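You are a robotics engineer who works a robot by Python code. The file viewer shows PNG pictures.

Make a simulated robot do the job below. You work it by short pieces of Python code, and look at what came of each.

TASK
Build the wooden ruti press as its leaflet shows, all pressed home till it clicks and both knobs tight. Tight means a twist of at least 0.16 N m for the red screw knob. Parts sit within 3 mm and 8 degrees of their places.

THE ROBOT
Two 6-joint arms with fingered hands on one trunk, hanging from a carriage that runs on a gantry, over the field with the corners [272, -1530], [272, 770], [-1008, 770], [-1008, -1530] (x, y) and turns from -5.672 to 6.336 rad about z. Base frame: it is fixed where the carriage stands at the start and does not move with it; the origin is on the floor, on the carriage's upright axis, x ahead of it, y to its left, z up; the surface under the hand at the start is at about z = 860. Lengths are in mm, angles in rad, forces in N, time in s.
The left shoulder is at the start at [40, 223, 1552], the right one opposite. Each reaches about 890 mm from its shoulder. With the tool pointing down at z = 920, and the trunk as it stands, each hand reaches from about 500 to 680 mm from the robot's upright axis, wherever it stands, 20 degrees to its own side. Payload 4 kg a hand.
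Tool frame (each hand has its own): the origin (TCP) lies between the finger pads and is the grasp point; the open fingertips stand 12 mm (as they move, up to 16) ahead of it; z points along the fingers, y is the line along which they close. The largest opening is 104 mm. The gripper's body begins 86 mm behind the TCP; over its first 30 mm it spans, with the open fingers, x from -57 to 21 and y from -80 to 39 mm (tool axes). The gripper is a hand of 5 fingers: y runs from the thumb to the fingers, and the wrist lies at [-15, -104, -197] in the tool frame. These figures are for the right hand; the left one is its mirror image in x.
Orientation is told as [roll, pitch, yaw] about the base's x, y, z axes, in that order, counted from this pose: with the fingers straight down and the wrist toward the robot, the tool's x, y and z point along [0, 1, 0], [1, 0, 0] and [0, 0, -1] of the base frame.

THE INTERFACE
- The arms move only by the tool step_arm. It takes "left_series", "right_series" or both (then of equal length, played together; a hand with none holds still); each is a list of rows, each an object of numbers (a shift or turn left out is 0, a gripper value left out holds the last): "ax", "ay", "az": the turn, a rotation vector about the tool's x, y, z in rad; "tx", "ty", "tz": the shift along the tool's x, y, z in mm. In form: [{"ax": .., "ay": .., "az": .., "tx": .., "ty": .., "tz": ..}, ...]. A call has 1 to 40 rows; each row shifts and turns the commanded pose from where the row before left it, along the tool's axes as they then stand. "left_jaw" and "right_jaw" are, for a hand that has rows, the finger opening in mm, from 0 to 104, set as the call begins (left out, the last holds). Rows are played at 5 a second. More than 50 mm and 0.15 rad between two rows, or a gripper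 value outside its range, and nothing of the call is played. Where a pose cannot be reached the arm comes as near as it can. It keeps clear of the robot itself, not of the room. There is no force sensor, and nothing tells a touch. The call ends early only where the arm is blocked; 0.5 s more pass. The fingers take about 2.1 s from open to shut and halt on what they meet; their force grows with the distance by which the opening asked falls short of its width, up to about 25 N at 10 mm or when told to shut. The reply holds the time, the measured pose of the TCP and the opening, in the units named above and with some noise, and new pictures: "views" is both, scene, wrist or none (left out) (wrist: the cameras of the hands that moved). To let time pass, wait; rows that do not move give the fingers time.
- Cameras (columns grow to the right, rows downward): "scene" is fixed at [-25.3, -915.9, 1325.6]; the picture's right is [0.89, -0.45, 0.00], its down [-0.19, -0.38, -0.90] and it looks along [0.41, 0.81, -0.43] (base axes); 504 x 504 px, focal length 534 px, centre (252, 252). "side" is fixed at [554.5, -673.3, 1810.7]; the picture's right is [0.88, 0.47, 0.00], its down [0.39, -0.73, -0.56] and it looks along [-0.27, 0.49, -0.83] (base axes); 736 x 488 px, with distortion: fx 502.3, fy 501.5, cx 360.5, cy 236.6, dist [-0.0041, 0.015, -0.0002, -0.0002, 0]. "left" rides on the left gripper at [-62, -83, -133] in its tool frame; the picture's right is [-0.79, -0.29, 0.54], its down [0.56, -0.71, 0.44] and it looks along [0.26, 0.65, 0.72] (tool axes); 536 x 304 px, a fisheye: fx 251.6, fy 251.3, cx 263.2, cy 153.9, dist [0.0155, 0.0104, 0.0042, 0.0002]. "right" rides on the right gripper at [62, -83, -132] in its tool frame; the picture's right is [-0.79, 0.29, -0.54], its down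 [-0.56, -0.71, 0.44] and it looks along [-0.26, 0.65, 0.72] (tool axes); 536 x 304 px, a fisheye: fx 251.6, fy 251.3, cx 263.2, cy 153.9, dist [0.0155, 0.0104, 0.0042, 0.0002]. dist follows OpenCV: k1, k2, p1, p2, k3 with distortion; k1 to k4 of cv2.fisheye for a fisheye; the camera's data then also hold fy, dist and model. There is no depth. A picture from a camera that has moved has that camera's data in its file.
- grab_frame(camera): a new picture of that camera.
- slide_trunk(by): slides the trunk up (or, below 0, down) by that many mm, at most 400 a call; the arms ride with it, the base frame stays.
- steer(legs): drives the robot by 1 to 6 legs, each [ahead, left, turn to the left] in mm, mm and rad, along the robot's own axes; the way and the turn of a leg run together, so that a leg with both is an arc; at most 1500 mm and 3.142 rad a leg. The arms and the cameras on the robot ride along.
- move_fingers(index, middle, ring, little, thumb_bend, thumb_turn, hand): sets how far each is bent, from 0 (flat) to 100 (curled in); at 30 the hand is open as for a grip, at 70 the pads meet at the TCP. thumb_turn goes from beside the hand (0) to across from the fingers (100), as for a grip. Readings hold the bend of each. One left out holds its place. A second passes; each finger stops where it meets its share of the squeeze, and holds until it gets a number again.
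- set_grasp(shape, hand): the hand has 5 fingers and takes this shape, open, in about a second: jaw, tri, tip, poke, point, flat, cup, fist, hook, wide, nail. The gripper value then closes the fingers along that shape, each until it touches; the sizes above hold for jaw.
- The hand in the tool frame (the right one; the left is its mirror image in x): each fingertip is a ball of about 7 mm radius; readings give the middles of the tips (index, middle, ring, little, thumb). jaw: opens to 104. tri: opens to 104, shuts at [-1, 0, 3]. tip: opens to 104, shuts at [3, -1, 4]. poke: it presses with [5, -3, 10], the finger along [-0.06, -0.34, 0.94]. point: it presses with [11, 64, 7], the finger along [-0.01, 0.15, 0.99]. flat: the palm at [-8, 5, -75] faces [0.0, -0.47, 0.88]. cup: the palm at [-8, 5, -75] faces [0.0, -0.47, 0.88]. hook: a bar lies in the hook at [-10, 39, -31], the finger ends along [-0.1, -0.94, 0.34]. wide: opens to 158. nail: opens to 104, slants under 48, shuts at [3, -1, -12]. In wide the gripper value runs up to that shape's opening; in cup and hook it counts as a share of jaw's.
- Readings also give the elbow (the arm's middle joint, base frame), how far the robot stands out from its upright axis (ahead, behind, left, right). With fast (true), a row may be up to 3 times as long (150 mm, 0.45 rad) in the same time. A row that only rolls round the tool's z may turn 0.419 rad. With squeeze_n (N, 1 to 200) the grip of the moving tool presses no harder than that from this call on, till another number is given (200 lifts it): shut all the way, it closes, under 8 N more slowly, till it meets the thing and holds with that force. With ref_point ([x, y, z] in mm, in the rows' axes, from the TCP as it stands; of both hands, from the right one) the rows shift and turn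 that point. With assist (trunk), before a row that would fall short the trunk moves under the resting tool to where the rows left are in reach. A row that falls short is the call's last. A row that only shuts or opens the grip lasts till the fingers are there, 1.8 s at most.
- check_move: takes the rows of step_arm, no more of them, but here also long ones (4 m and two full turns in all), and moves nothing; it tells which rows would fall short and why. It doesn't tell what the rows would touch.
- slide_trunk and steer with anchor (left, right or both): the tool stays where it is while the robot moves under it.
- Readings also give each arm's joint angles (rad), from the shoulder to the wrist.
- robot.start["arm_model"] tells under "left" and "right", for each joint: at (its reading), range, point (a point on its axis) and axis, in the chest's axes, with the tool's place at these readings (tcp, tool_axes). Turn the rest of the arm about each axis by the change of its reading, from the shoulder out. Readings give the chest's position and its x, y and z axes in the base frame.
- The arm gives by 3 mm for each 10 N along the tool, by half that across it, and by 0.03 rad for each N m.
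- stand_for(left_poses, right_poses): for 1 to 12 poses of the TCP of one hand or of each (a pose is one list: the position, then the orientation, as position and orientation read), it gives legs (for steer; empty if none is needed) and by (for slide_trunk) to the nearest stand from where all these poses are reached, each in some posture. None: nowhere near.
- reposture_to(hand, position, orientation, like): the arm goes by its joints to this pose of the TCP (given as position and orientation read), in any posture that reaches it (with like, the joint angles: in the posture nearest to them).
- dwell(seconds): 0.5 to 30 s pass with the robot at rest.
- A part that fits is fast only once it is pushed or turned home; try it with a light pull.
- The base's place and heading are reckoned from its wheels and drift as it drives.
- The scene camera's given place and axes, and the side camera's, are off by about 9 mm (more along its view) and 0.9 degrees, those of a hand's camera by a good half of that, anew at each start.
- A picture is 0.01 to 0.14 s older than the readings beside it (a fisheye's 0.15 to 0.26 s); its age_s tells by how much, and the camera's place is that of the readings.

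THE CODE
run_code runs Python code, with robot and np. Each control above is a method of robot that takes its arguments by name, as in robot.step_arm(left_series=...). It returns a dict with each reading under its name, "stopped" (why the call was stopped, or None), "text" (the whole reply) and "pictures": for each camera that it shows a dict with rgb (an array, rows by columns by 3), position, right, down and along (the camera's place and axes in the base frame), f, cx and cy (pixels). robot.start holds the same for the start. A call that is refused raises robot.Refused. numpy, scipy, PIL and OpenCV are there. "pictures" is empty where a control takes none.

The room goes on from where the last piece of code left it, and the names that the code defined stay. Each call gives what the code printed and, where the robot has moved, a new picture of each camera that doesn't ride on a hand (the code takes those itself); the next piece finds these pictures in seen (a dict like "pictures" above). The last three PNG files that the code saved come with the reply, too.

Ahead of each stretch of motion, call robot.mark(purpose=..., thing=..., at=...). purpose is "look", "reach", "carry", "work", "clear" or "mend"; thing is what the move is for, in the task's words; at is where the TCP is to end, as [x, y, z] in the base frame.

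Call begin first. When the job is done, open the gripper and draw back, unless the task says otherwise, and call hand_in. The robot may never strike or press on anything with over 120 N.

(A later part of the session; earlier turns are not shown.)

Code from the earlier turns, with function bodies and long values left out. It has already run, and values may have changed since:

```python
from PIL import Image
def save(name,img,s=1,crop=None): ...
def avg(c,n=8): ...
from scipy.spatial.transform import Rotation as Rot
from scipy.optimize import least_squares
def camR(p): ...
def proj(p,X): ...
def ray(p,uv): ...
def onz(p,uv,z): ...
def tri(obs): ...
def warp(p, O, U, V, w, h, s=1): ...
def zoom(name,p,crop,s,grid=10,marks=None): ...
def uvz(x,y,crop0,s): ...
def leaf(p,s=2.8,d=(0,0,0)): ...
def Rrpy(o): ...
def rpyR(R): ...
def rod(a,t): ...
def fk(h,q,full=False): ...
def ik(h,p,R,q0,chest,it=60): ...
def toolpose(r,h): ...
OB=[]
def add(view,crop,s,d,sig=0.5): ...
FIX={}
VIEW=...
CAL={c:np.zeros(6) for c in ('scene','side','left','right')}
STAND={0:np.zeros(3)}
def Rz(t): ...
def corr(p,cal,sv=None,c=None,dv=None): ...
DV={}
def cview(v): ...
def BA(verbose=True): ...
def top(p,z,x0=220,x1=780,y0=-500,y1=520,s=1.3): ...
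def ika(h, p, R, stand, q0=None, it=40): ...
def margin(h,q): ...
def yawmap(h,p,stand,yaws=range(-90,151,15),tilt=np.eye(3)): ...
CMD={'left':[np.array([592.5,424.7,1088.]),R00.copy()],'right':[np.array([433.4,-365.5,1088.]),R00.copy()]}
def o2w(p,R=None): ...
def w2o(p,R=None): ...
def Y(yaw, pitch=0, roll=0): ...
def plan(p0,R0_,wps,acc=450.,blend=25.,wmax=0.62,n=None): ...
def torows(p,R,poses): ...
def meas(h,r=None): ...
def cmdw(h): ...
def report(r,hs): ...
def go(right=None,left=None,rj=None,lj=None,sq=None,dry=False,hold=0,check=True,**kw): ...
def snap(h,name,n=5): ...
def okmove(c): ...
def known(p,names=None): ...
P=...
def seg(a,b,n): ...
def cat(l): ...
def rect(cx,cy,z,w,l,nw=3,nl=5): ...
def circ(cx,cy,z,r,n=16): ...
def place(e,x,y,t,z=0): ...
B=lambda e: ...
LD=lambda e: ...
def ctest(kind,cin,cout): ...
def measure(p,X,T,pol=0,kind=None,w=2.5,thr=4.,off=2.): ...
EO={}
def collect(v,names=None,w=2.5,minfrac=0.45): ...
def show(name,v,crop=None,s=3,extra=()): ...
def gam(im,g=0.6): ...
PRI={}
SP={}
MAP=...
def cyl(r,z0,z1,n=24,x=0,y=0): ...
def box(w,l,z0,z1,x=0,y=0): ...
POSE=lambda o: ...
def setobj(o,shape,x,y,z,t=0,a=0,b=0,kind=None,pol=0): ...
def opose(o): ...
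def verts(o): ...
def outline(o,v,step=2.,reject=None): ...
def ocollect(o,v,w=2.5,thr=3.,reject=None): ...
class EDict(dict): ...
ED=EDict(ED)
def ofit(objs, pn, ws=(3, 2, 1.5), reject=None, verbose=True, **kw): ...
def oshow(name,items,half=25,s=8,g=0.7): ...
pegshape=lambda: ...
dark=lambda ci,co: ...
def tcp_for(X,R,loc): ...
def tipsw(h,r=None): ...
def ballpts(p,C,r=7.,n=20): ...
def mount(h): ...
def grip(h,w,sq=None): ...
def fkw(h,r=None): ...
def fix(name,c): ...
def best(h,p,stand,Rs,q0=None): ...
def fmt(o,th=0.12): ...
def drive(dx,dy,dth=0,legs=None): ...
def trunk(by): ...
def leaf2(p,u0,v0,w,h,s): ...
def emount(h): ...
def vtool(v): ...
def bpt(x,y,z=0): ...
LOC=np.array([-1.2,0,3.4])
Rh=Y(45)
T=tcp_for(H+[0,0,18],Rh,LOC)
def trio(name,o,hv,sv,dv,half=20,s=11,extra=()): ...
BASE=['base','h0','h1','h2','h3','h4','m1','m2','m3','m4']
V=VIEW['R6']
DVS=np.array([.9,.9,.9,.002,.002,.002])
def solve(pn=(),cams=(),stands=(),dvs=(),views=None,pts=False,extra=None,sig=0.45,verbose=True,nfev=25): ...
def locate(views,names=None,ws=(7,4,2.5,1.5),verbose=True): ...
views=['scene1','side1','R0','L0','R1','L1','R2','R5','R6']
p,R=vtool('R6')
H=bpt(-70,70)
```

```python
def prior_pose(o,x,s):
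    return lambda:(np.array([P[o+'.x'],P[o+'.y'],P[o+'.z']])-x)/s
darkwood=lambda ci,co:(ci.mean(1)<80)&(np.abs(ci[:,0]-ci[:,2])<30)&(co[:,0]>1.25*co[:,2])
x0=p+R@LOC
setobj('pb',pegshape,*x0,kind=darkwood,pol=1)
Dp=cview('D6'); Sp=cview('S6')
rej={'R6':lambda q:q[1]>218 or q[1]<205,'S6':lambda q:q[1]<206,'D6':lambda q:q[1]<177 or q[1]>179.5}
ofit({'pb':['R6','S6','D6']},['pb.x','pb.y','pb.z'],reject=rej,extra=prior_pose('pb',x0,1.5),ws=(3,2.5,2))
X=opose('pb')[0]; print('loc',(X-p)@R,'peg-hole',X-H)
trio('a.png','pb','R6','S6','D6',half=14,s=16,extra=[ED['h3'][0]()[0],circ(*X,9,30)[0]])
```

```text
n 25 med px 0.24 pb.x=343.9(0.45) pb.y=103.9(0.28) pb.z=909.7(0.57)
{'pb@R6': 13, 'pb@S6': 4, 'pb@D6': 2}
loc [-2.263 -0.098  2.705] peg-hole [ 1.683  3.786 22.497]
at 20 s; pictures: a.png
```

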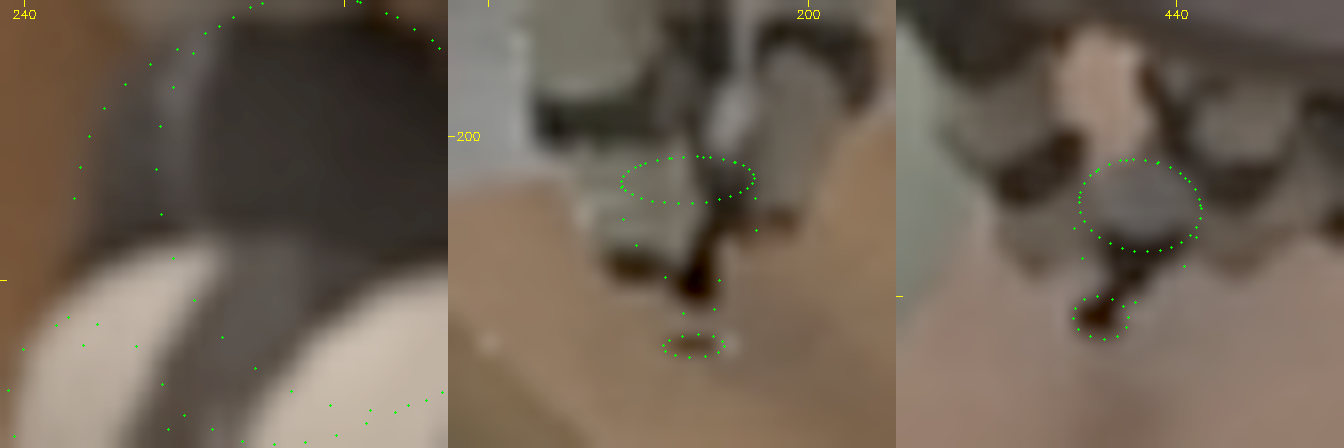

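```python
def rebase(h,v):
    # take the visually measured tool place as where the commanded pose lies
    p,R=vtool(v); CMD[h][0]=w2o(p)
def nudge(h,d,v=35,rot=None,**kw):
    c,C=cmdw(h); return go(**{h:[(c+np.asarray(d,float),C if rot is None else Rot.from_rotvec(rot).as_matrix()@C,v)]},**kw)
rebase('right','R6'); LOC=np.array([-2.1,0,2.8])
r=nudge('right',[-1.6,-3.9,-2.7])
R7=snap('right','R7'); locate(['R7'],BASE+['lid','lidm']); S7=fix('S7','scene'); D7=fix('D7','side')
p,R=vtool('R7'); print('visual tool',p,'err',p-cmdw('right')[0],'peg-hole',p+R@LOC-H)
setobj('pb',pegshape,*(p+R@LOC),kind=darkwood,pol=1); trio('a.png','pb','R7','S7','D7',half=14,s=16,extra=[ED['h3'][0]()[0]])
```

```text
r t=20.3 pos [340.5 100.1 911.4] err [-0.2 -1.5  1.7] roterr [ 0.32 -0.    0.08] w 7.5 chest 1492
n 416 med px 0.10 
stand 1 [1.14 1.16] -0.021
R7 {'base': 14, 'h0': 16, 'h2': 12, 'm3': 12, 'lid': 36, 'lidm': 16} [-0.48  0.75 -0.15] [-0.15  0.09  0.02]
visual tool [340.675 101.852 911.04 ] err [ 0.153 -0.169  1.309] peg-hole [-0.079  0.304 21.009]
at 20 s; pictures: scene, side, a.png
```

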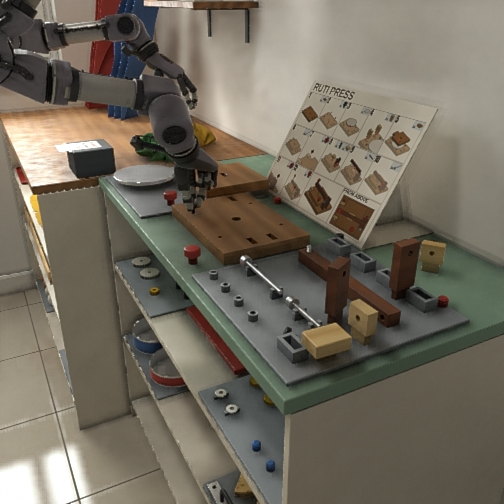

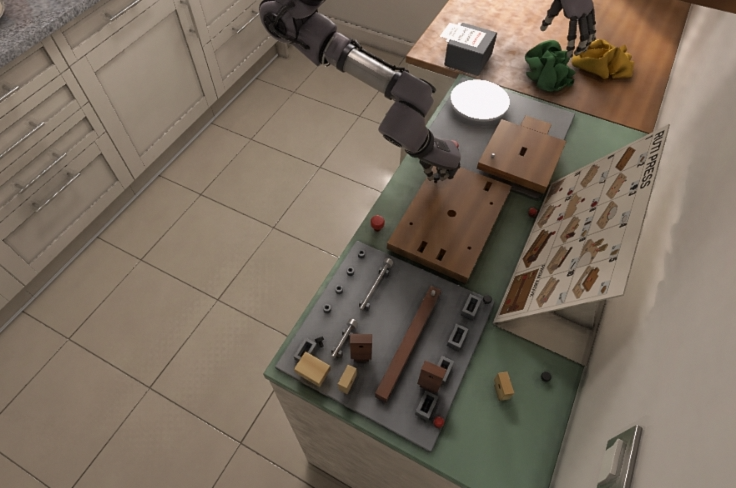

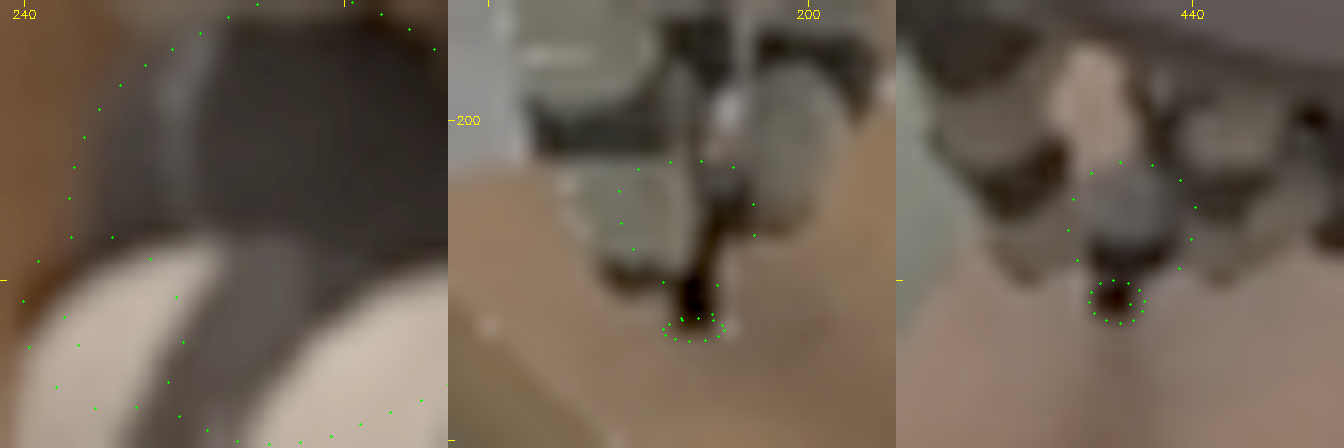

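```python
robot.mark(purpose='work',thing='black peg',at=[341,102,900])
r=nudge('right',[0.05,-0.2,-10],v=20)
R8=snap('right','R8'); locate(['R8'],BASE+['lid','lidm']); S8=fix('S8','scene'); D8=fix('D8','side')
p,R=vtool('R8'); print('visual tool',p,'err',p-cmdw('right')[0],'peg-hole',p+R@LOC-H, r['right_fingertips'])
setobj('pb',pegshape,*(p+R@LOC),kind=darkwood,pol=1); trio('a.png','pb','R8','S8','D8',half=14,s=16)
```

```text
r t=21.2 pos [340.1 100.4 902. ] err [-0.5 -1.4  2.3] roterr [ 0.32 -0.    0.08] w 7.5 chest 1492
n 520 med px 0.11 
stand 1 [1.13 1.34] -0.054
R8 {'base': 14, 'h0': 16, 'h2': 6, 'm3': 12, 'lid': 34, 'lidm': 16} [0.09 0.62 0.74] [-0.1  -0.04 -0.07]
visual tool [340.388 100.68  902.927] err [-0.239 -1.362  3.196] peg-hole [-0.369 -0.869 12.895] [[7.3, 12.7, 3.3], [-10.0, 12.7, 4.4], [-27.2, -4.2, -65.0], [-43.3, -7.0, -70.0], [-0.8, -11.8, 3.1]]
at 21 s; pictures: scene, side, a.png
```

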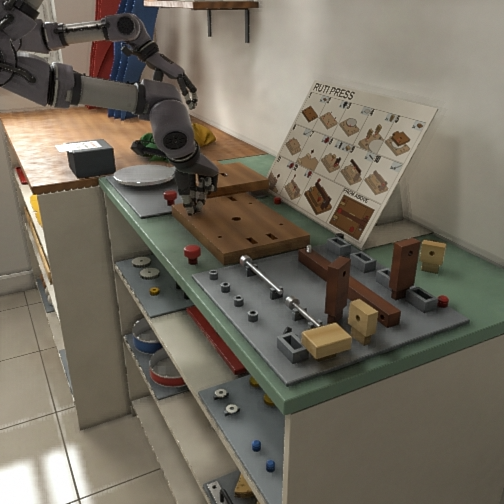

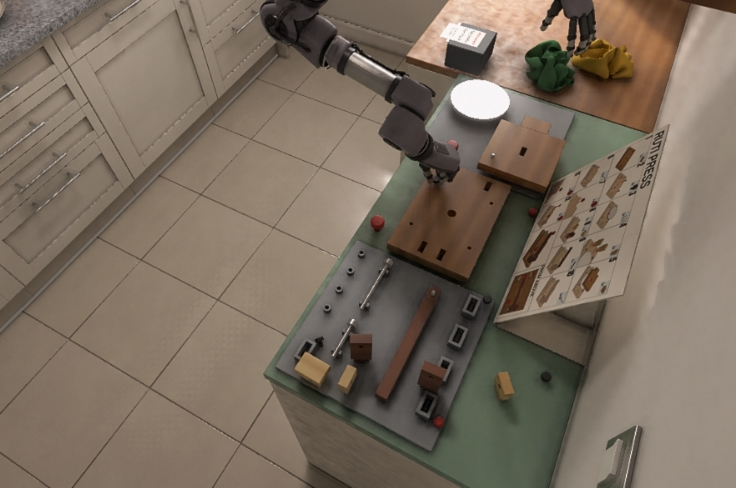

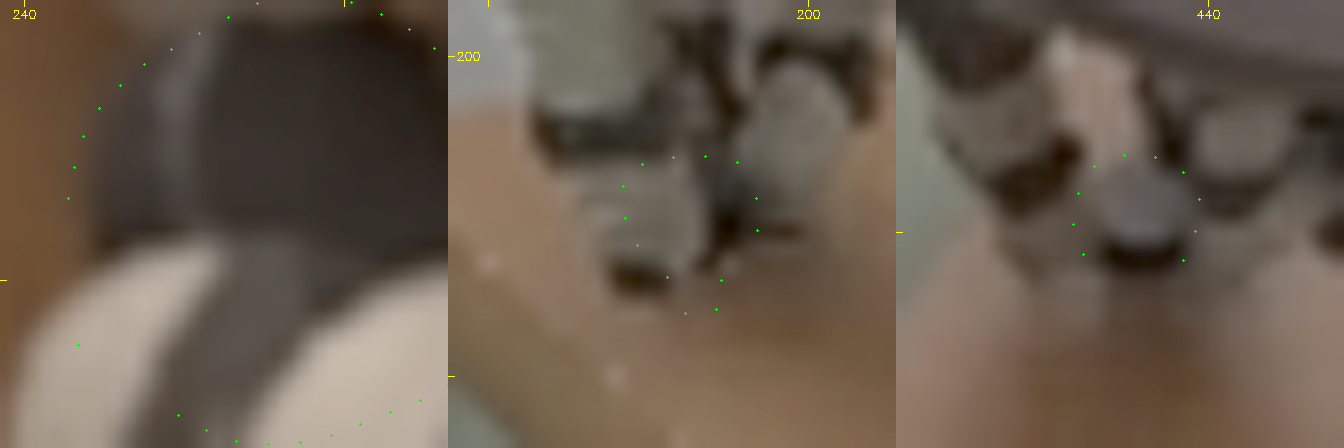

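```python
r=nudge('right',[0.3,0.6,-7],v=20)
R9=snap('right','R9'); locate(['R9'],BASE+['lid','lidm'],verbose=False); S9=fix('S9','scene'); D9=fix('D9','side')
p,R=vtool('R9'); print('visual tool',p,'err',p-cmdw('right')[0],'peg-hole',p+R@LOC-H, r['right_fingertips'])
setobj('pb',pegshape,*(p+R@LOC),kind=darkwood,pol=1); trio('a.png','pb','R9','S9','D9',half=14,s=16)
```

```text
r t=21.8 pos [340.7 101.4 900. ] err [-0.2 -1.2  7.3] roterr [0.16 0.24 0.03] w 8.2 chest 1493
visual tool [340.832 100.422 899.497] err [-0.082 -2.222  6.765] peg-hole [ 0.068 -1.131  9.463] [[7.3, 12.7, 3.3], [-9.9, 12.0, 4.5], [-27.2, -4.2, -65.0], [-43.3, -7.0, -70.0], [-0.3, -12.3, 2.9]]
at 22 s; pictures: scene, side, a.png
```

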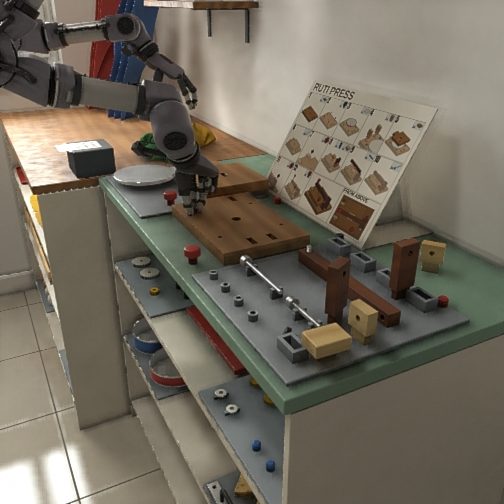

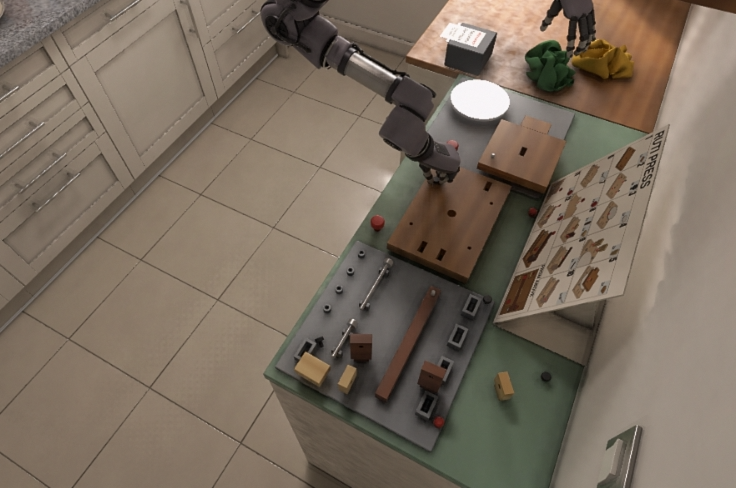

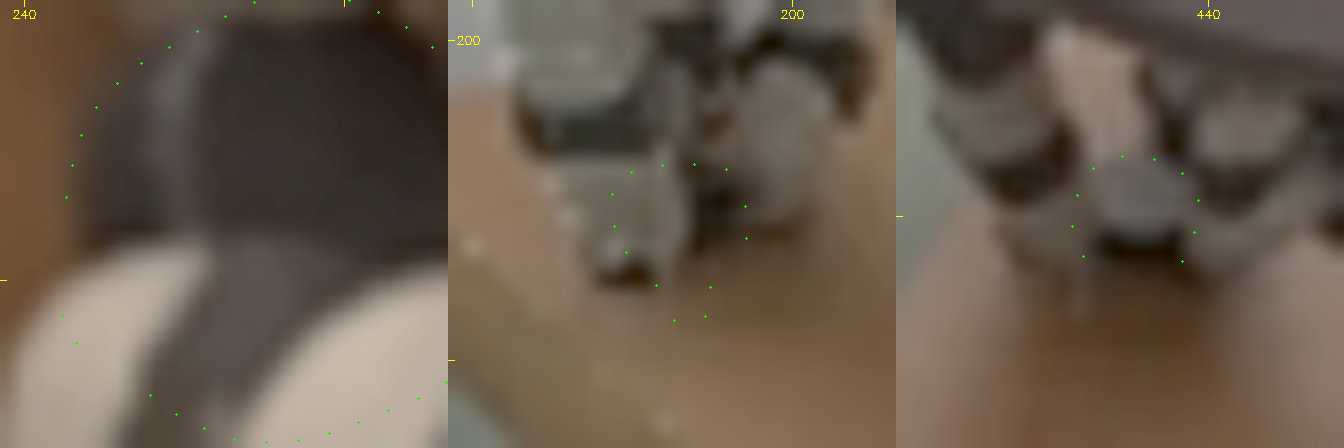

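```python
c,C=cmdw('right')
r=go(right=[([c[0],c[1]-0.5,900],C,15),([c[0],c[1]-1.5,913],C,50)],rj=24)
R10=snap('right','R10'); locate(['R10'],BASE+['lid','lidm'],verbose=False); S10=fix('S10','scene'); D10=fix('D10','side')
p,R=vtool('R10'); print('visual tool',p,'err',p-cmdw('right')[0], r['right_fingertips'])
headshape=lambda:[np.vstack([cyl(P['pR']-1.2,-P['ph'],0),cyl(P['pR'],-P['ph']+1.2,-1.2)])]
setobj('pb',headshape,*(H+[0,0,7.5]),kind=darkwood,pol=1); trio('a.png','pb','R10','S10','D10',half=18,s=12)
```

```text
r t=23.3 pos [341.4 100.2 914.4] err [ 0.5 -0.9  1.4] roterr [ 0.24 -0.16 -0.09] w 22.4 chest 1492
visual tool [340.828  99.968 913.34 ] err [ 0.052 -1.228  0.34 ] [[6.9, 19.6, 5.3], [-10.3, 18.9, 3.6], [-26.3, -6.3, -56.1], [-41.7, -8.8, -62.3], [0.1, -21.4, 3.3]]
at 23 s; pictures: scene, side, a.png
```

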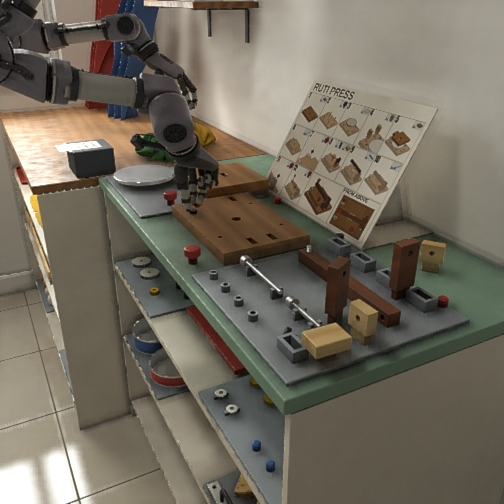

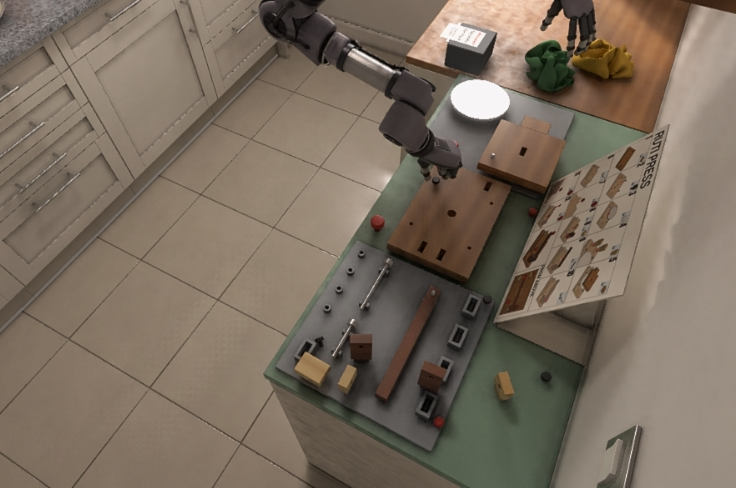

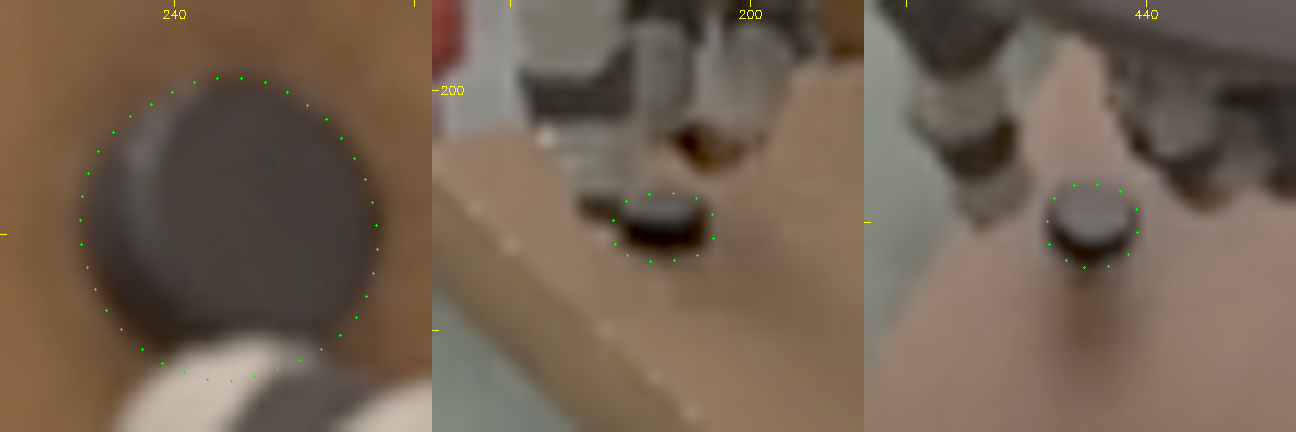

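```python
def peg_height(o,H,vs,z0=7.5):
    setobj(o,headshape,*(H+[0,0,z0]),kind=darkwood,pol=1)
    ofit({o:vs},[o+'.x',o+'.y',o+'.z','ph'],extra=lambda:np.r_[(P[o+'.x']-H[0])/.3,(P[o+'.y']-H[1])/.3,(P['ph']-7.2)/1.],verbose=False,ws=(2.5,1.5))
    print(o,'top above board %.2f'%(P[o+'.z']-H[2]),'ph %.2f'%P['ph'],(opose(o)[0]-H)[:2]); P['ph']=7.2
peg_height('pb',H,['R10','S10','D10'])
rebase('right','R10'); Rh=cmdw('right')[1]; T=tcp_for(H,Rh,[-1.5,1,0])
r=go(right=[(T+[0,0,24.5],Rh,10)],rj=0,sq=25,hold=1); print(r['right_fingertips'])
r=go(right=[(T+[0,0,19],Rh,25),(T+[0,0,9],Rh,18)]); print(r['right_fingertips'])
R11=snap('right','R11'); locate(['R11'],BASE+['lid','lidm'],verbose=False); print('visual',vtool('R11')[0]-H)
```

```text
pb top above board 8.96 ph 8.63 [-0.226  0.198]
r t=24.2 pos [340.7 101.4 912.5] err [0.2 0.9 0.8] roterr [ 0.24 -0.16 -0.09] w 4.0 chest 1492
[[6.0, 9.2, 4.4], [-10.0, 8.0, 3.4], [-26.3, -6.3, -56.1], [-41.7, -10.2, -62.6], [0.8, -10.6, 3.4]]
r t=25.7 pos [342.1 101.8 907. ] err [ 1.6  1.3 10.8] roterr [ 0.49 -0.16 -0.09] w 0.1 chest 1493
[[6.1, 3.2, 3.7], [-10.2, 0.6, 2.4], [-27.4, -5.9, -63.4], [-41.9, -8.1, -68.6], [-0.3, -3.3, 2.9]]
visual [-1.19   0.777 18.808]
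at 26 s; pictures: scene, side
```

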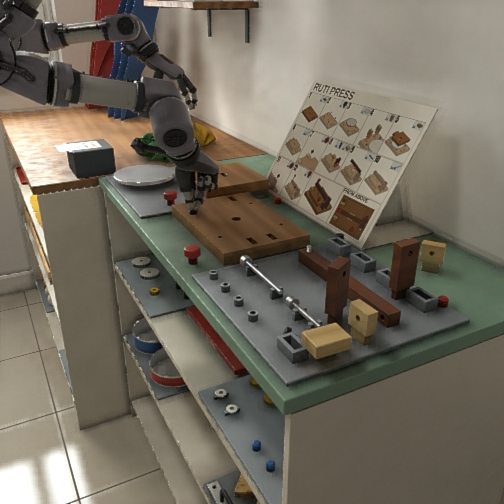

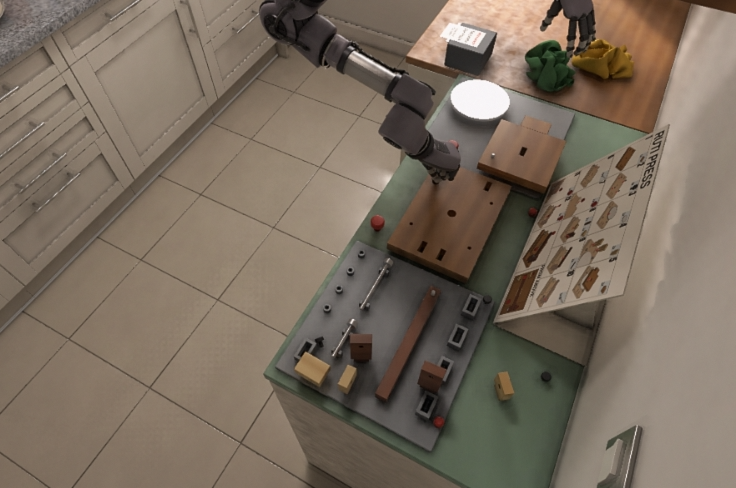

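```python
r=go(right=[(T+[0,0,24.5],Rh,40)])
r=grip('right',24)
R12=snap('right','R12'); locate(['R12'],BASE+['lid','lidm'],verbose=False); S12=fix('S12','scene'); D12=fix('D12','side')
print(vtool('R12')[0]-H, vtool('R12')[0]-cmdw('right')[0])
peg_height('pb',H,['R12','S12','D12']); trio('a.png','pb','R12','S12','D12',half=18,s=12)
```

```text
r t=26.8 pos [340.6  98.6 912.8] err [ 0.1 -1.8  1.1] roterr [ 0.28 -0.12  0.  ] w 0.1 chest 1492
r t=28.1 pos [340.6  98.8 912.8] err [ 0.1 -1.6  1.1] roterr [ 0.28 -0.12  0.  ] w 22.2 chest 1492
[-1.715 -0.699 25.324] [ 0.327 -0.951  0.824]
pb top above board 7.89 ph 8.42 [-0.129  0.024]
at 28 s; pictures: scene, side, a.png
```

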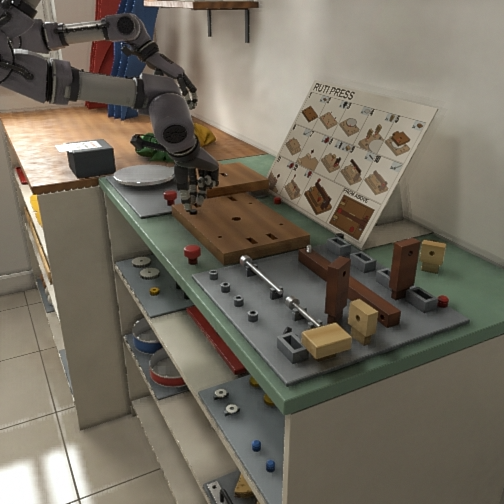

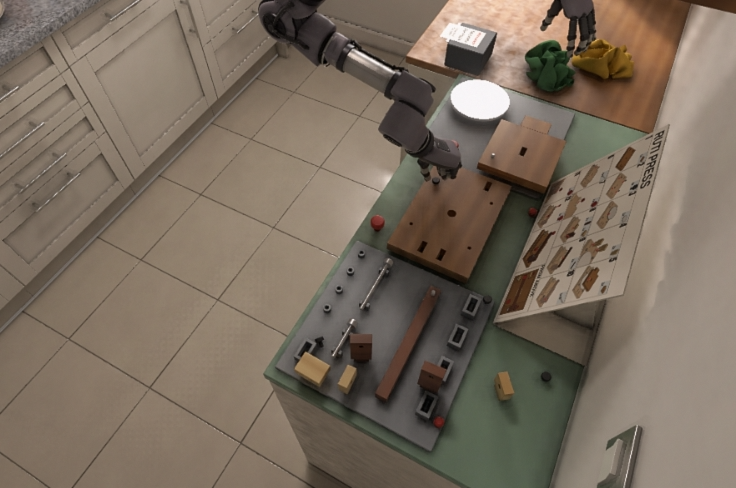

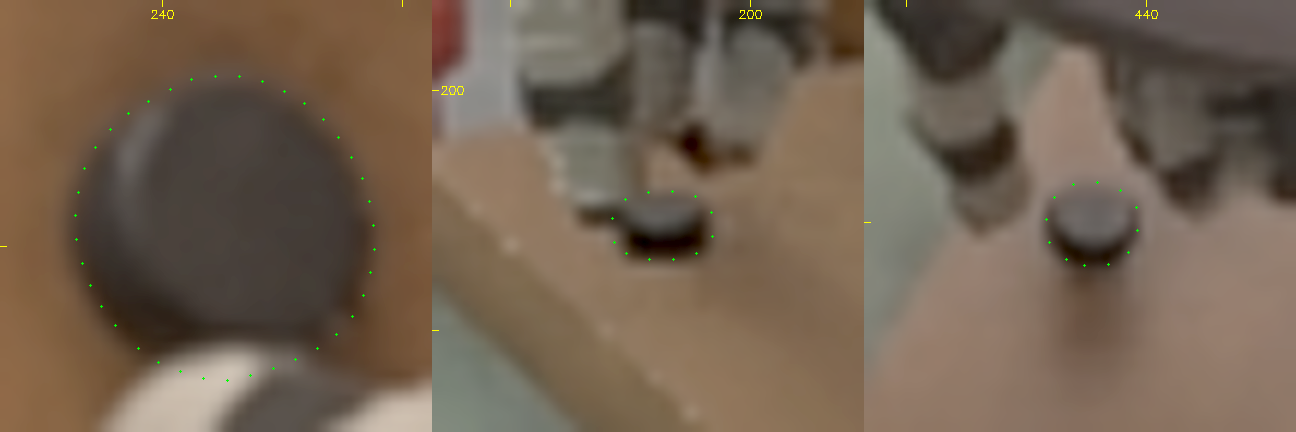

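```python
P['ph']=8.
T=tcp_for(H,Rh,[-2,0,0])+[0,0.8,0]
r=go(right=[(T+[0,0,11],Rh,35)])
r=grip('right',0,12); print(r['right_fingertips'])
r=go(right=[(T+[0,0,16.5],Rh,15)]); print(r['right_fingertips'])
R13=snap('right','R13'); locate(['R13'],BASE+['lid','lidm'],verbose=False); S13=fix('S13','scene'); D13=fix('D13','side')
print(vtool('R13')[0]-H, vtool('R13')[0]-cmdw('right')[0])
trio('a.png','pb','R13','S13','D13',half=18,s=12)
```

```text
r t=29.0 pos [340.1 102.3 900.8] err [-0.7 -0.   2.6] roterr [0.28 0.04 0.01] w 22.2 chest 1492
r t=30.1 pos [339.8 101.9 901.2] err [-1.  -0.4  3. ] roterr [ 0.2  -0.04  0.01] w 6.1 chest 1492
[[6.2, 11.2, 4.3], [-10.1, 11.0, 4.3], [-26.1, -6.4, -57.1], [-41.7, -9.8, -64.1], [-0.2, -12.1, 3.9]]
r t=31.2 pos [341.2 103.2 905.9] err [0.4 0.9 2.2] roterr [ 0.28 -0.12  0.01] w 6.0 chest 1492
[[5.8, 6.8, 3.1], [-10.2, 9.6, 3.4], [-27.6, -6.4, -60.8], [-41.5, -9.4, -66.1], [-0.4, -7.4, 1.7]]
[-0.361  2.069 17.432] [ 0.912 -0.011  0.932]
at 31 s; pictures: scene, side, a.png
```

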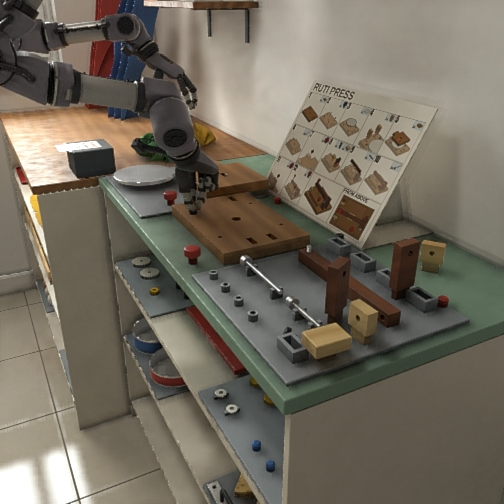

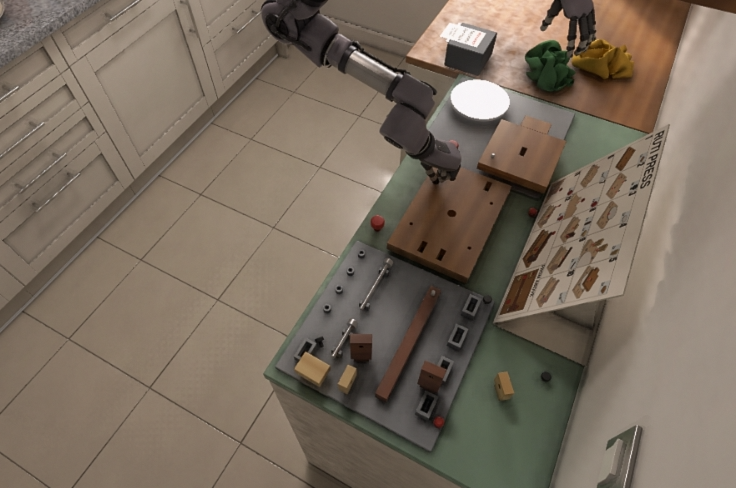

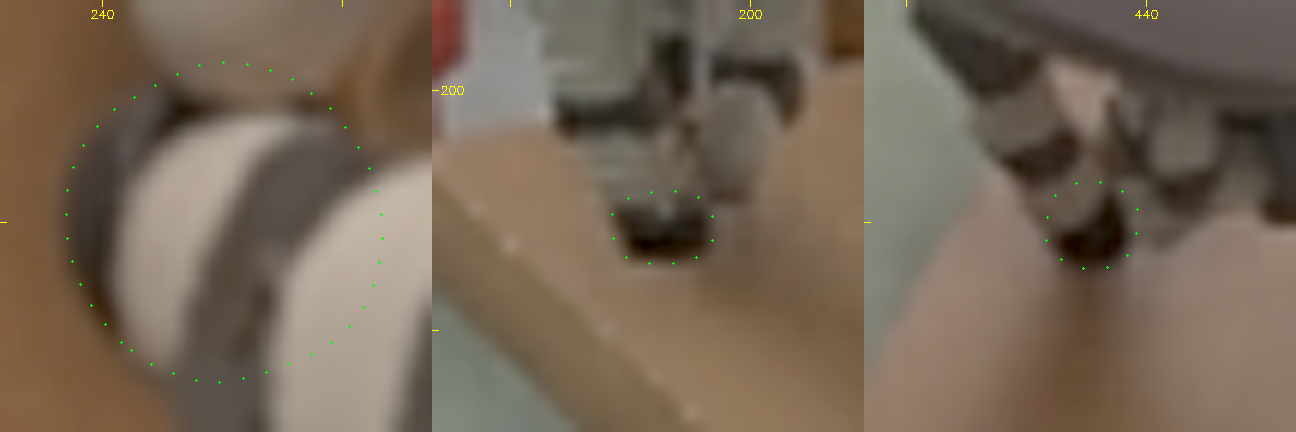

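```python
NV=[13]
def look(h='right',names=None,fixed=True,verbose=False,ws=(7,4,2.5,1.5)):
    NV[0]+=1; n=NV[0]; v=h[0].upper()+str(n); snap(h,v); locate([v],names or STATIC,verbose=verbose,ws=ws)
    if fixed: fix('S%d'%n,'scene'); fix('D%d'%n,'side')
    p,R=vtool(v); print(v,'edges',sum(len(e[1]) for e in EO[v]),'tool',p.round(1),'err',(p-cmdw(h)[0]).round(1),'rot',np.degrees(Rot.from_matrix(R@cmdw(h)[1].T).as_rotvec()).round(2),'DV',DV.get(v,np.zeros(6))[:3].round(1))
    return v,'S%d'%n,'D%d'%n
SOCK=['s%d%s'%(i,k) for i in range(4) for k in 'oi']+['r%di'%i for i in range(4)]
BASE.remove('h3'); STATIC=BASE+SOCK+['lid','lidm']
Rc=Y(-45); pc=np.array([P['pc.x'],P['pc.y'],886.]); G=tcp_for(pc,Rc,[-1.8,0.3,2.0])
robot.mark(purpose='reach',thing='black peg',at=G.round().tolist())
c,C=cmdw('right')
r=go(right=[(c+[0,0,25],C,120),([440,-20,950],Y(10),220,60),(G+[-8,8,50],Y(-42),200),(G+[0,0,17],Rc,55)],rj=31)
v,s_,d_=look()
setobj('pc',pegshape,*pc,kind=dark,pol=1); ofit({'pc':[v]},['pc.x','pc.y']); trio('a.png','pc',v,s_,d_,half=30,s=7)
```

```text
r t=36.0 pos [ 562.7 -135.9  906.4] err [0.8 0.2 1.4] roterr [0.32 0.32 0.19] w 31.8 chest 1492
R14 edges 0 tool [ 563.1 -134.3  905.5] err [1.2 1.8 0.5] rot [0.38 0.19 0.36] DV [0. 0. 0.]
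n 29 med px 0.23 pc.x=559.9(0.11) pc.y=-136.7(0.13)
{'pc@R14': 27}
at 36 s; pictures: scene, side, a.png
```

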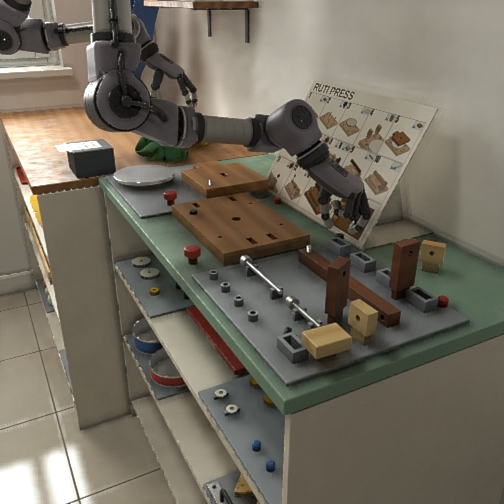

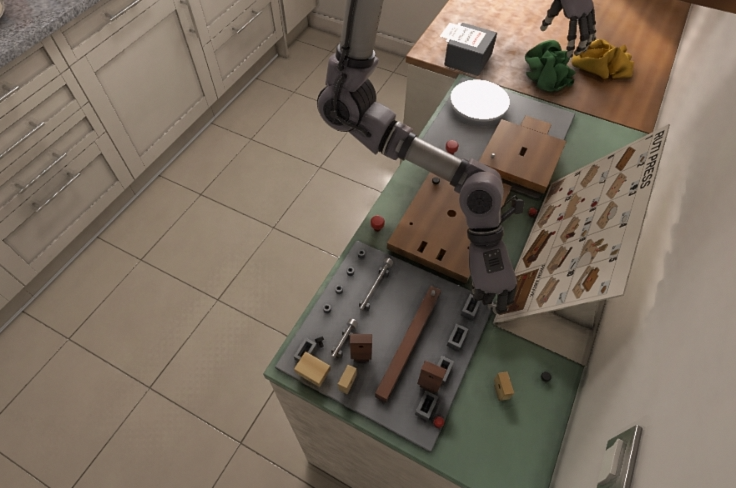

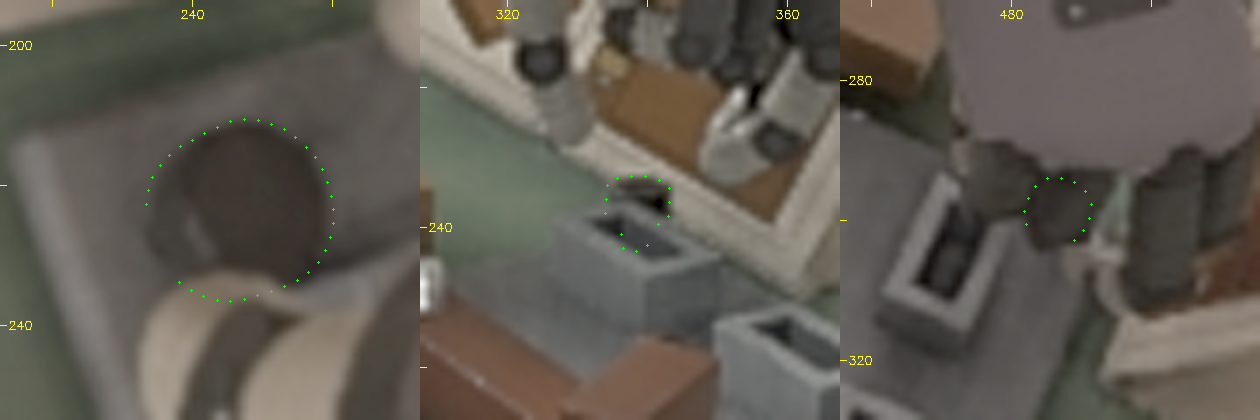

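```python
def zest(h,v): return 0.5*(vtool(v)[0][2]+meas(h)[0][2])
def pick_peg(o,v,sq=12):
    p,R=vtool(v); X=opose(o)[0]; d=tcp_for(X,R,[-1.8,0.3,2.0])-p; d[2]+=p[2]-zest('right',v)-0.5
    c,C=cmdw('right'); go(right=[(c+[d[0],d[1],-4],C,40,3),(c+d,C,40)])
    r=grip('right',0,sq); print(r['right_fingertips'])
pick_peg('pc',v)
H=bpt(70,-70); Rh=Y(-30); LOC=np.array([-2.1,0,2.4]); T=tcp_for(H+[0,0,18],Rh,LOC)
robot.mark(purpose='carry',thing='black peg',at=T.round().tolist())
c,C=cmdw('right')
r=go(right=[(c+[0,0,45],C,120),(T+[0,0,28],Rh,180),(T+[0,0,4],Rh,50)])
v,s_,d_=look(verbose=True)
def inhand_peg(o,v,s_,d_,H):
    p,R=vtool(v); x0=p+R@LOC; setobj(o,pegshape2,*x0,kind=darkwood,pol=1); y0=proj(cview(s_),x0)[1]
    ofit({o:[v,s_]},[o+'.x',o+'.y',o+'.z'],reject={v:lambda q:q[1]>217 or q[1]<205,s_:lambda q:q[1]<y0+5.5},extra=prior_pose(o,x0,np.array([.8,.8,1.])),ws=(3,2.5,2))
    X=opose(o)[0]; print('loc',(X-p)@R,'peg-hole',X-H); return X
pegshape2=lambda:[np.vstack([cyl(P['pR']-1.2,-P['ph'],0),cyl(P['pR'],-P['ph']+1.2,-1.2)]),cyl(P['pr'],-P['pL'],-P['ph'])]
X=inhand_peg('pc',v,s_,d_,H); trio('a.png','pc',v,s_,d_,half=16,s=14,extra=[ED['h2'][0]()[0]]); show('b.png',v,None,2)
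```

```text
r t=37.1 pos [ 561.1 -137.3  888.4] err [ 1.4 -0.3  1.8] roterr [0.32 0.32 0.19] w 31.8 chest 1492
r t=39.0 pos [ 561.  -137.4  888.1] err [ 1.3 -0.4  1.5] roterr [0.32 0.32 0.19] w 10.8 chest 1492
[[5.5, 10.2, 3.8], [-9.9, 9.9, 3.9], [-26.6, -7.8, -61.0], [-42.2, -9.1, -66.0], [0.2, -16.4, 3.0]]
r t=41.4 pos [485.2 -37.2 912.6] err [1.7 0.7 1. ] roterr [0.33 0.01 0.32] w 9.9 chest 1492
n 572 med px 0.13 
stand 1 [0.96 1.25] -0.029
R15 {'base': 15, 'h4': 12, 'm2': 11} [ 0.67 -0.09  0.74] [-0.04 -0.03  0.03]
R15 edges 38 tool [484.7 -39.1 912.9] err [ 1.1 -1.1  1.2] rot [ 0.23 -0.    0.3 ] DV [ 0.7 -0.1  0.7]
n 24 med px 0.19 pc.x=482.5(0.21) pc.y=-40.6(0.32) pc.z=911.6(0.46)
{'pc@R15': 13, 'pc@S15': 5}
loc [-2.309 -1.165  1.3  ] peg-hole [ 0.114 -0.804 24.34 ]
at 41 s; pictures: scene, side, a.png, b.png
```

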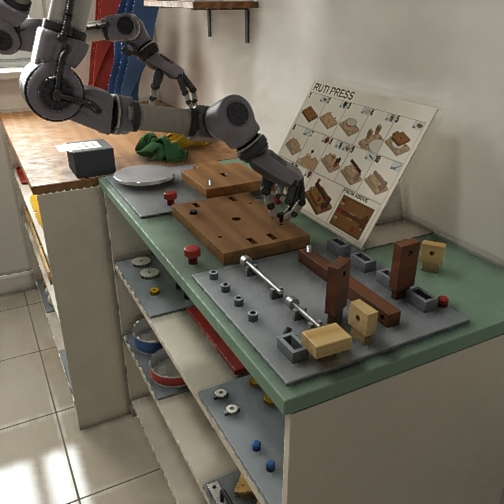

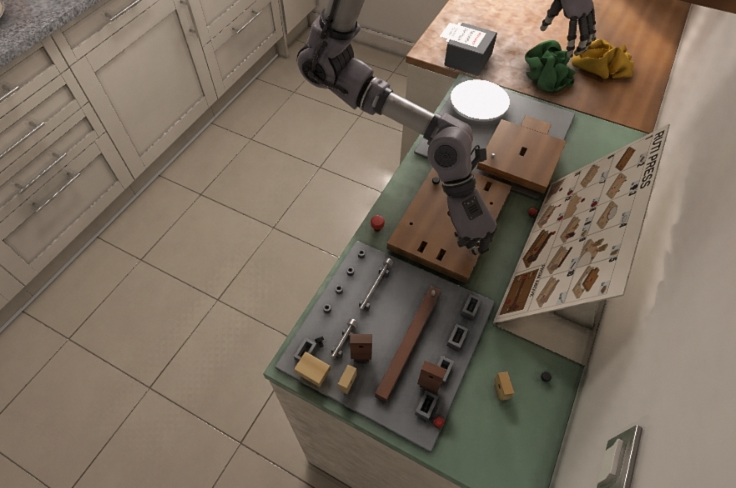

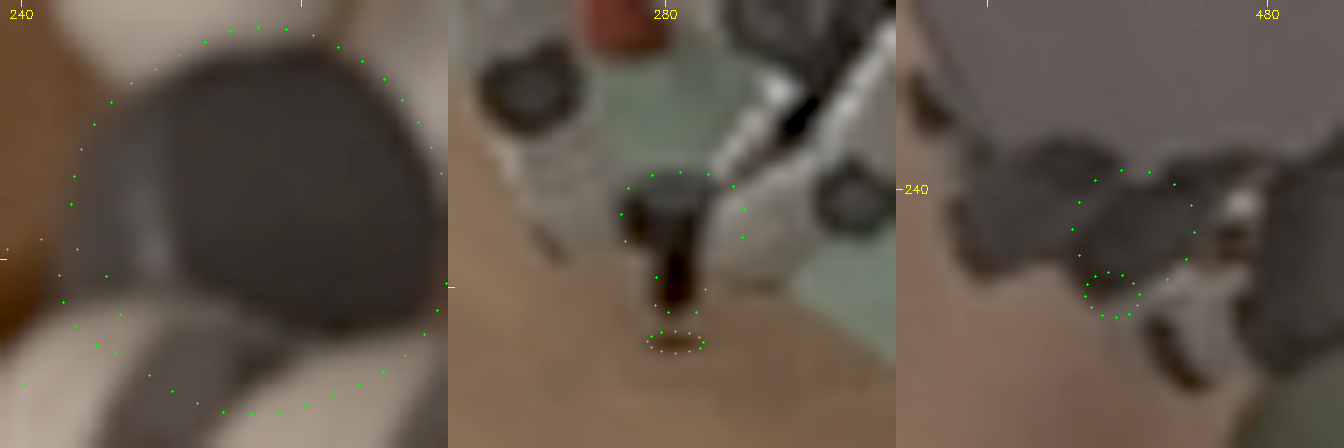

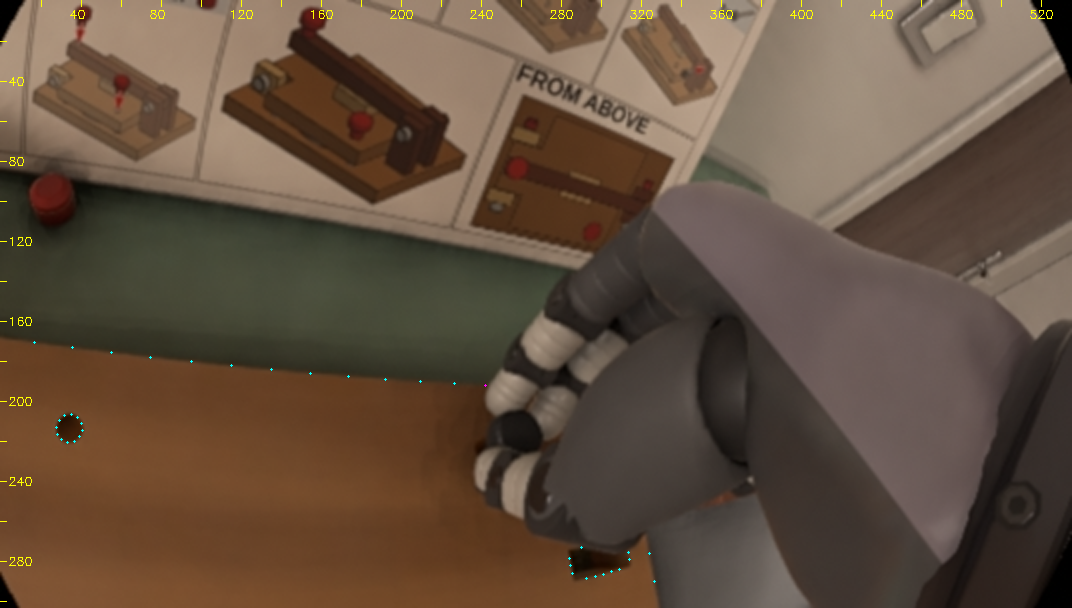

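```python
def insert_peg(o,X,H,v,stop=11.):
    rebase('right',v); c,C=cmdw('right'); d=H-X; t=np.array([c[0]+d[0],c[1]+d[1],0]); ztip=X[2]-18-H[2]
    robot.mark(purpose='work',thing='black peg',at=[round(t[0]),round(t[1]),900])
    r=go(right=[(t+[0,0,c[2]-ztip+2],C,15,1),(t+[0,0,H[2]+stop],C,18)])
    v,s_,d_=look(); p,R=vtool(v); print(r['right_fingertips'])
    return v,s_,d_
LOC=(X-vtool(v)[0])@vtool(v)[1]
v,s_,d_=insert_peg('pc',X,H,v)
p,R=vtool(v); setobj('pc',pegshape2,*(p+R@LOC),kind=darkwood,pol=1); print(opose('pc')[0]-H); trio('a.png','pc',v,s_,d_,half=16,s=14)
```

```text
r t=42.9 pos [484.4 -37.9 899.8] err [-0.1  0.5  1.6] roterr [ 0.28 -0.09  0.32] w 9.9 chest 1492
R16 edges 37 tool [485.1 -38.7 899.4] err [ 0.4 -0.2  1.2] rot [ 0.21 -0.12  0.28] DV [ 0.9 -0.6  0.6]
[[6.0, 9.1, 3.4], [-9.9, 9.9, 3.9], [-27.2, -3.6, -66.0], [-43.1, -6.5, -70.1], [0.2, -16.4, 3.0]]
[ 0.5   -0.337 10.851]
at 43 s; pictures: scene, side, a.png
```

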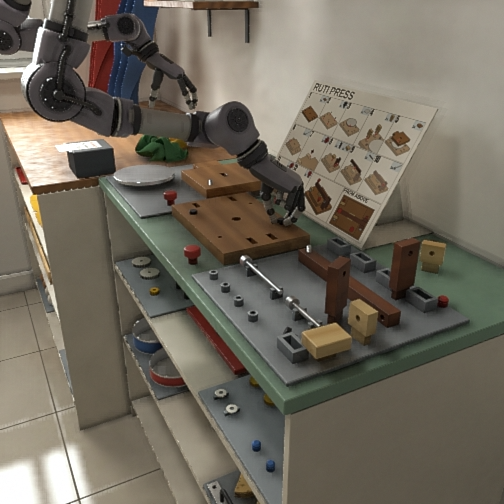

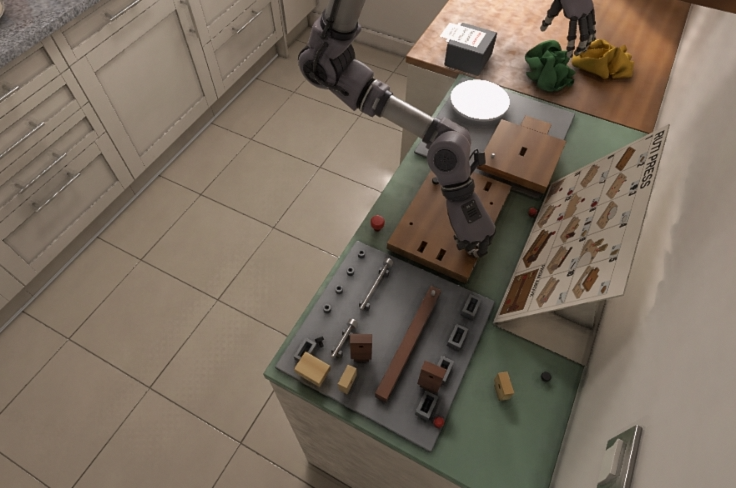

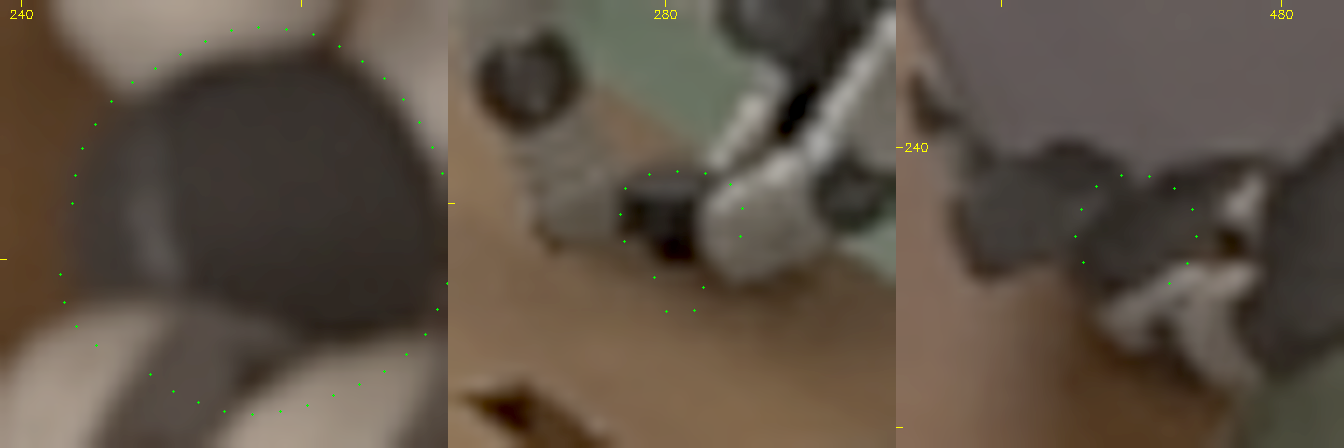

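```python
def press_peg(H,depth=9.):
    c,C=cmdw('right'); T=tcp_for(H,C,[-1.5,0.5,0])
    go(right=[(c+[0,0,2],C,12),(T+[0,0,26],C,55)],rj=22)
    go(right=[(T+[0,0,25],C,10)],rj=0,sq=25,hold=1)
    r=go(right=[(T+[0,0,21],C,25),(T+[0,0,depth],C,18)]); print('TCP above board',meas('right')[0][2]-H[2]); return T,C
T,C=press_peg(H)
robot.mark(purpose='clear',thing='black peg',at=(T+[0,0,50]).round().tolist())
r=go(right=[(T+[0,0,52],C,90)])
v,s_,d_=look(); peg_height('pc',H,[v,s_,d_],8); P['ph']=8.; trio('a.png','pc',v,s_,d_,half=18,s=12)
R0c,R1c=cview('R0'),cview('R1')
print('wall',[onz(R0c,uvz(*u,(0,30),4),860).round(1) for u in ((800,160),(1100,372))],onz(cview('side'),(556,470),860).round(1))
print('stand rear',tri([(R0c,uvz(722,108,(0,30),4)),(cview('scene'),uvz(1055,90,(170,210),4))]))
S14=cview('S14'); p,R=vtool('R14'); c=proj(S14,p).astype(int)
g=[p+R@[0,y,z] for y in range(-60,71,10) for z in range(-80,11,10)]
Image.fromarray(gam(show(None,'S14',(c[0]-50,c[1]-70,c[0]+50,c[1]+15),9,extra=[np.array(g)]))).save('b.png')
```

```text
r t=44.0 pos [482.4 -36.3 911.5] err [-0.4  1.9 -1.7] roterr [0.33 0.01 0.32] w 22.2 chest 1492
r t=45.7 pos [482.7 -36.5 912. ] err [-0.1  1.7 -0.2] roterr [0.33 0.01 0.32] w 0.0 chest 1492
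r t=47.1 pos [484.2 -36.7 906.7] err [ 1.4  1.5 10.5] roterr [ 0.42 -0.31  0.09] w 0.0 chest 1493
TCP above board 19.472574520503144
r t=48.4 pos [480.3 -36.5 940.1] err [-2.5  1.7  0.9] roterr [0.06 0.1  0.2 ] w 0.0 chest 1492
R17 edges 45 tool [481.8 -37.8 938.8] err [-1.3  0.6 -0.4] rot [-0.04  0.02  0.2 ] DV [ 0.5 -0.5 -0.9]
pc top above board 7.98 ph 9.00 [0.08  0.164]
wall [array([ 777.4, -227. ,  860. ]), array([ 778.3, -431. ,  860. ])] [ 781.4 -381.9  860. ]
stand rear (array([ 777.969, -175.18 ,  861.325]), [array([ 0.8, -0.6]), array([-0.9,  0.6])])
at 48 s; pictures: scene, side, a.png, b.png
```

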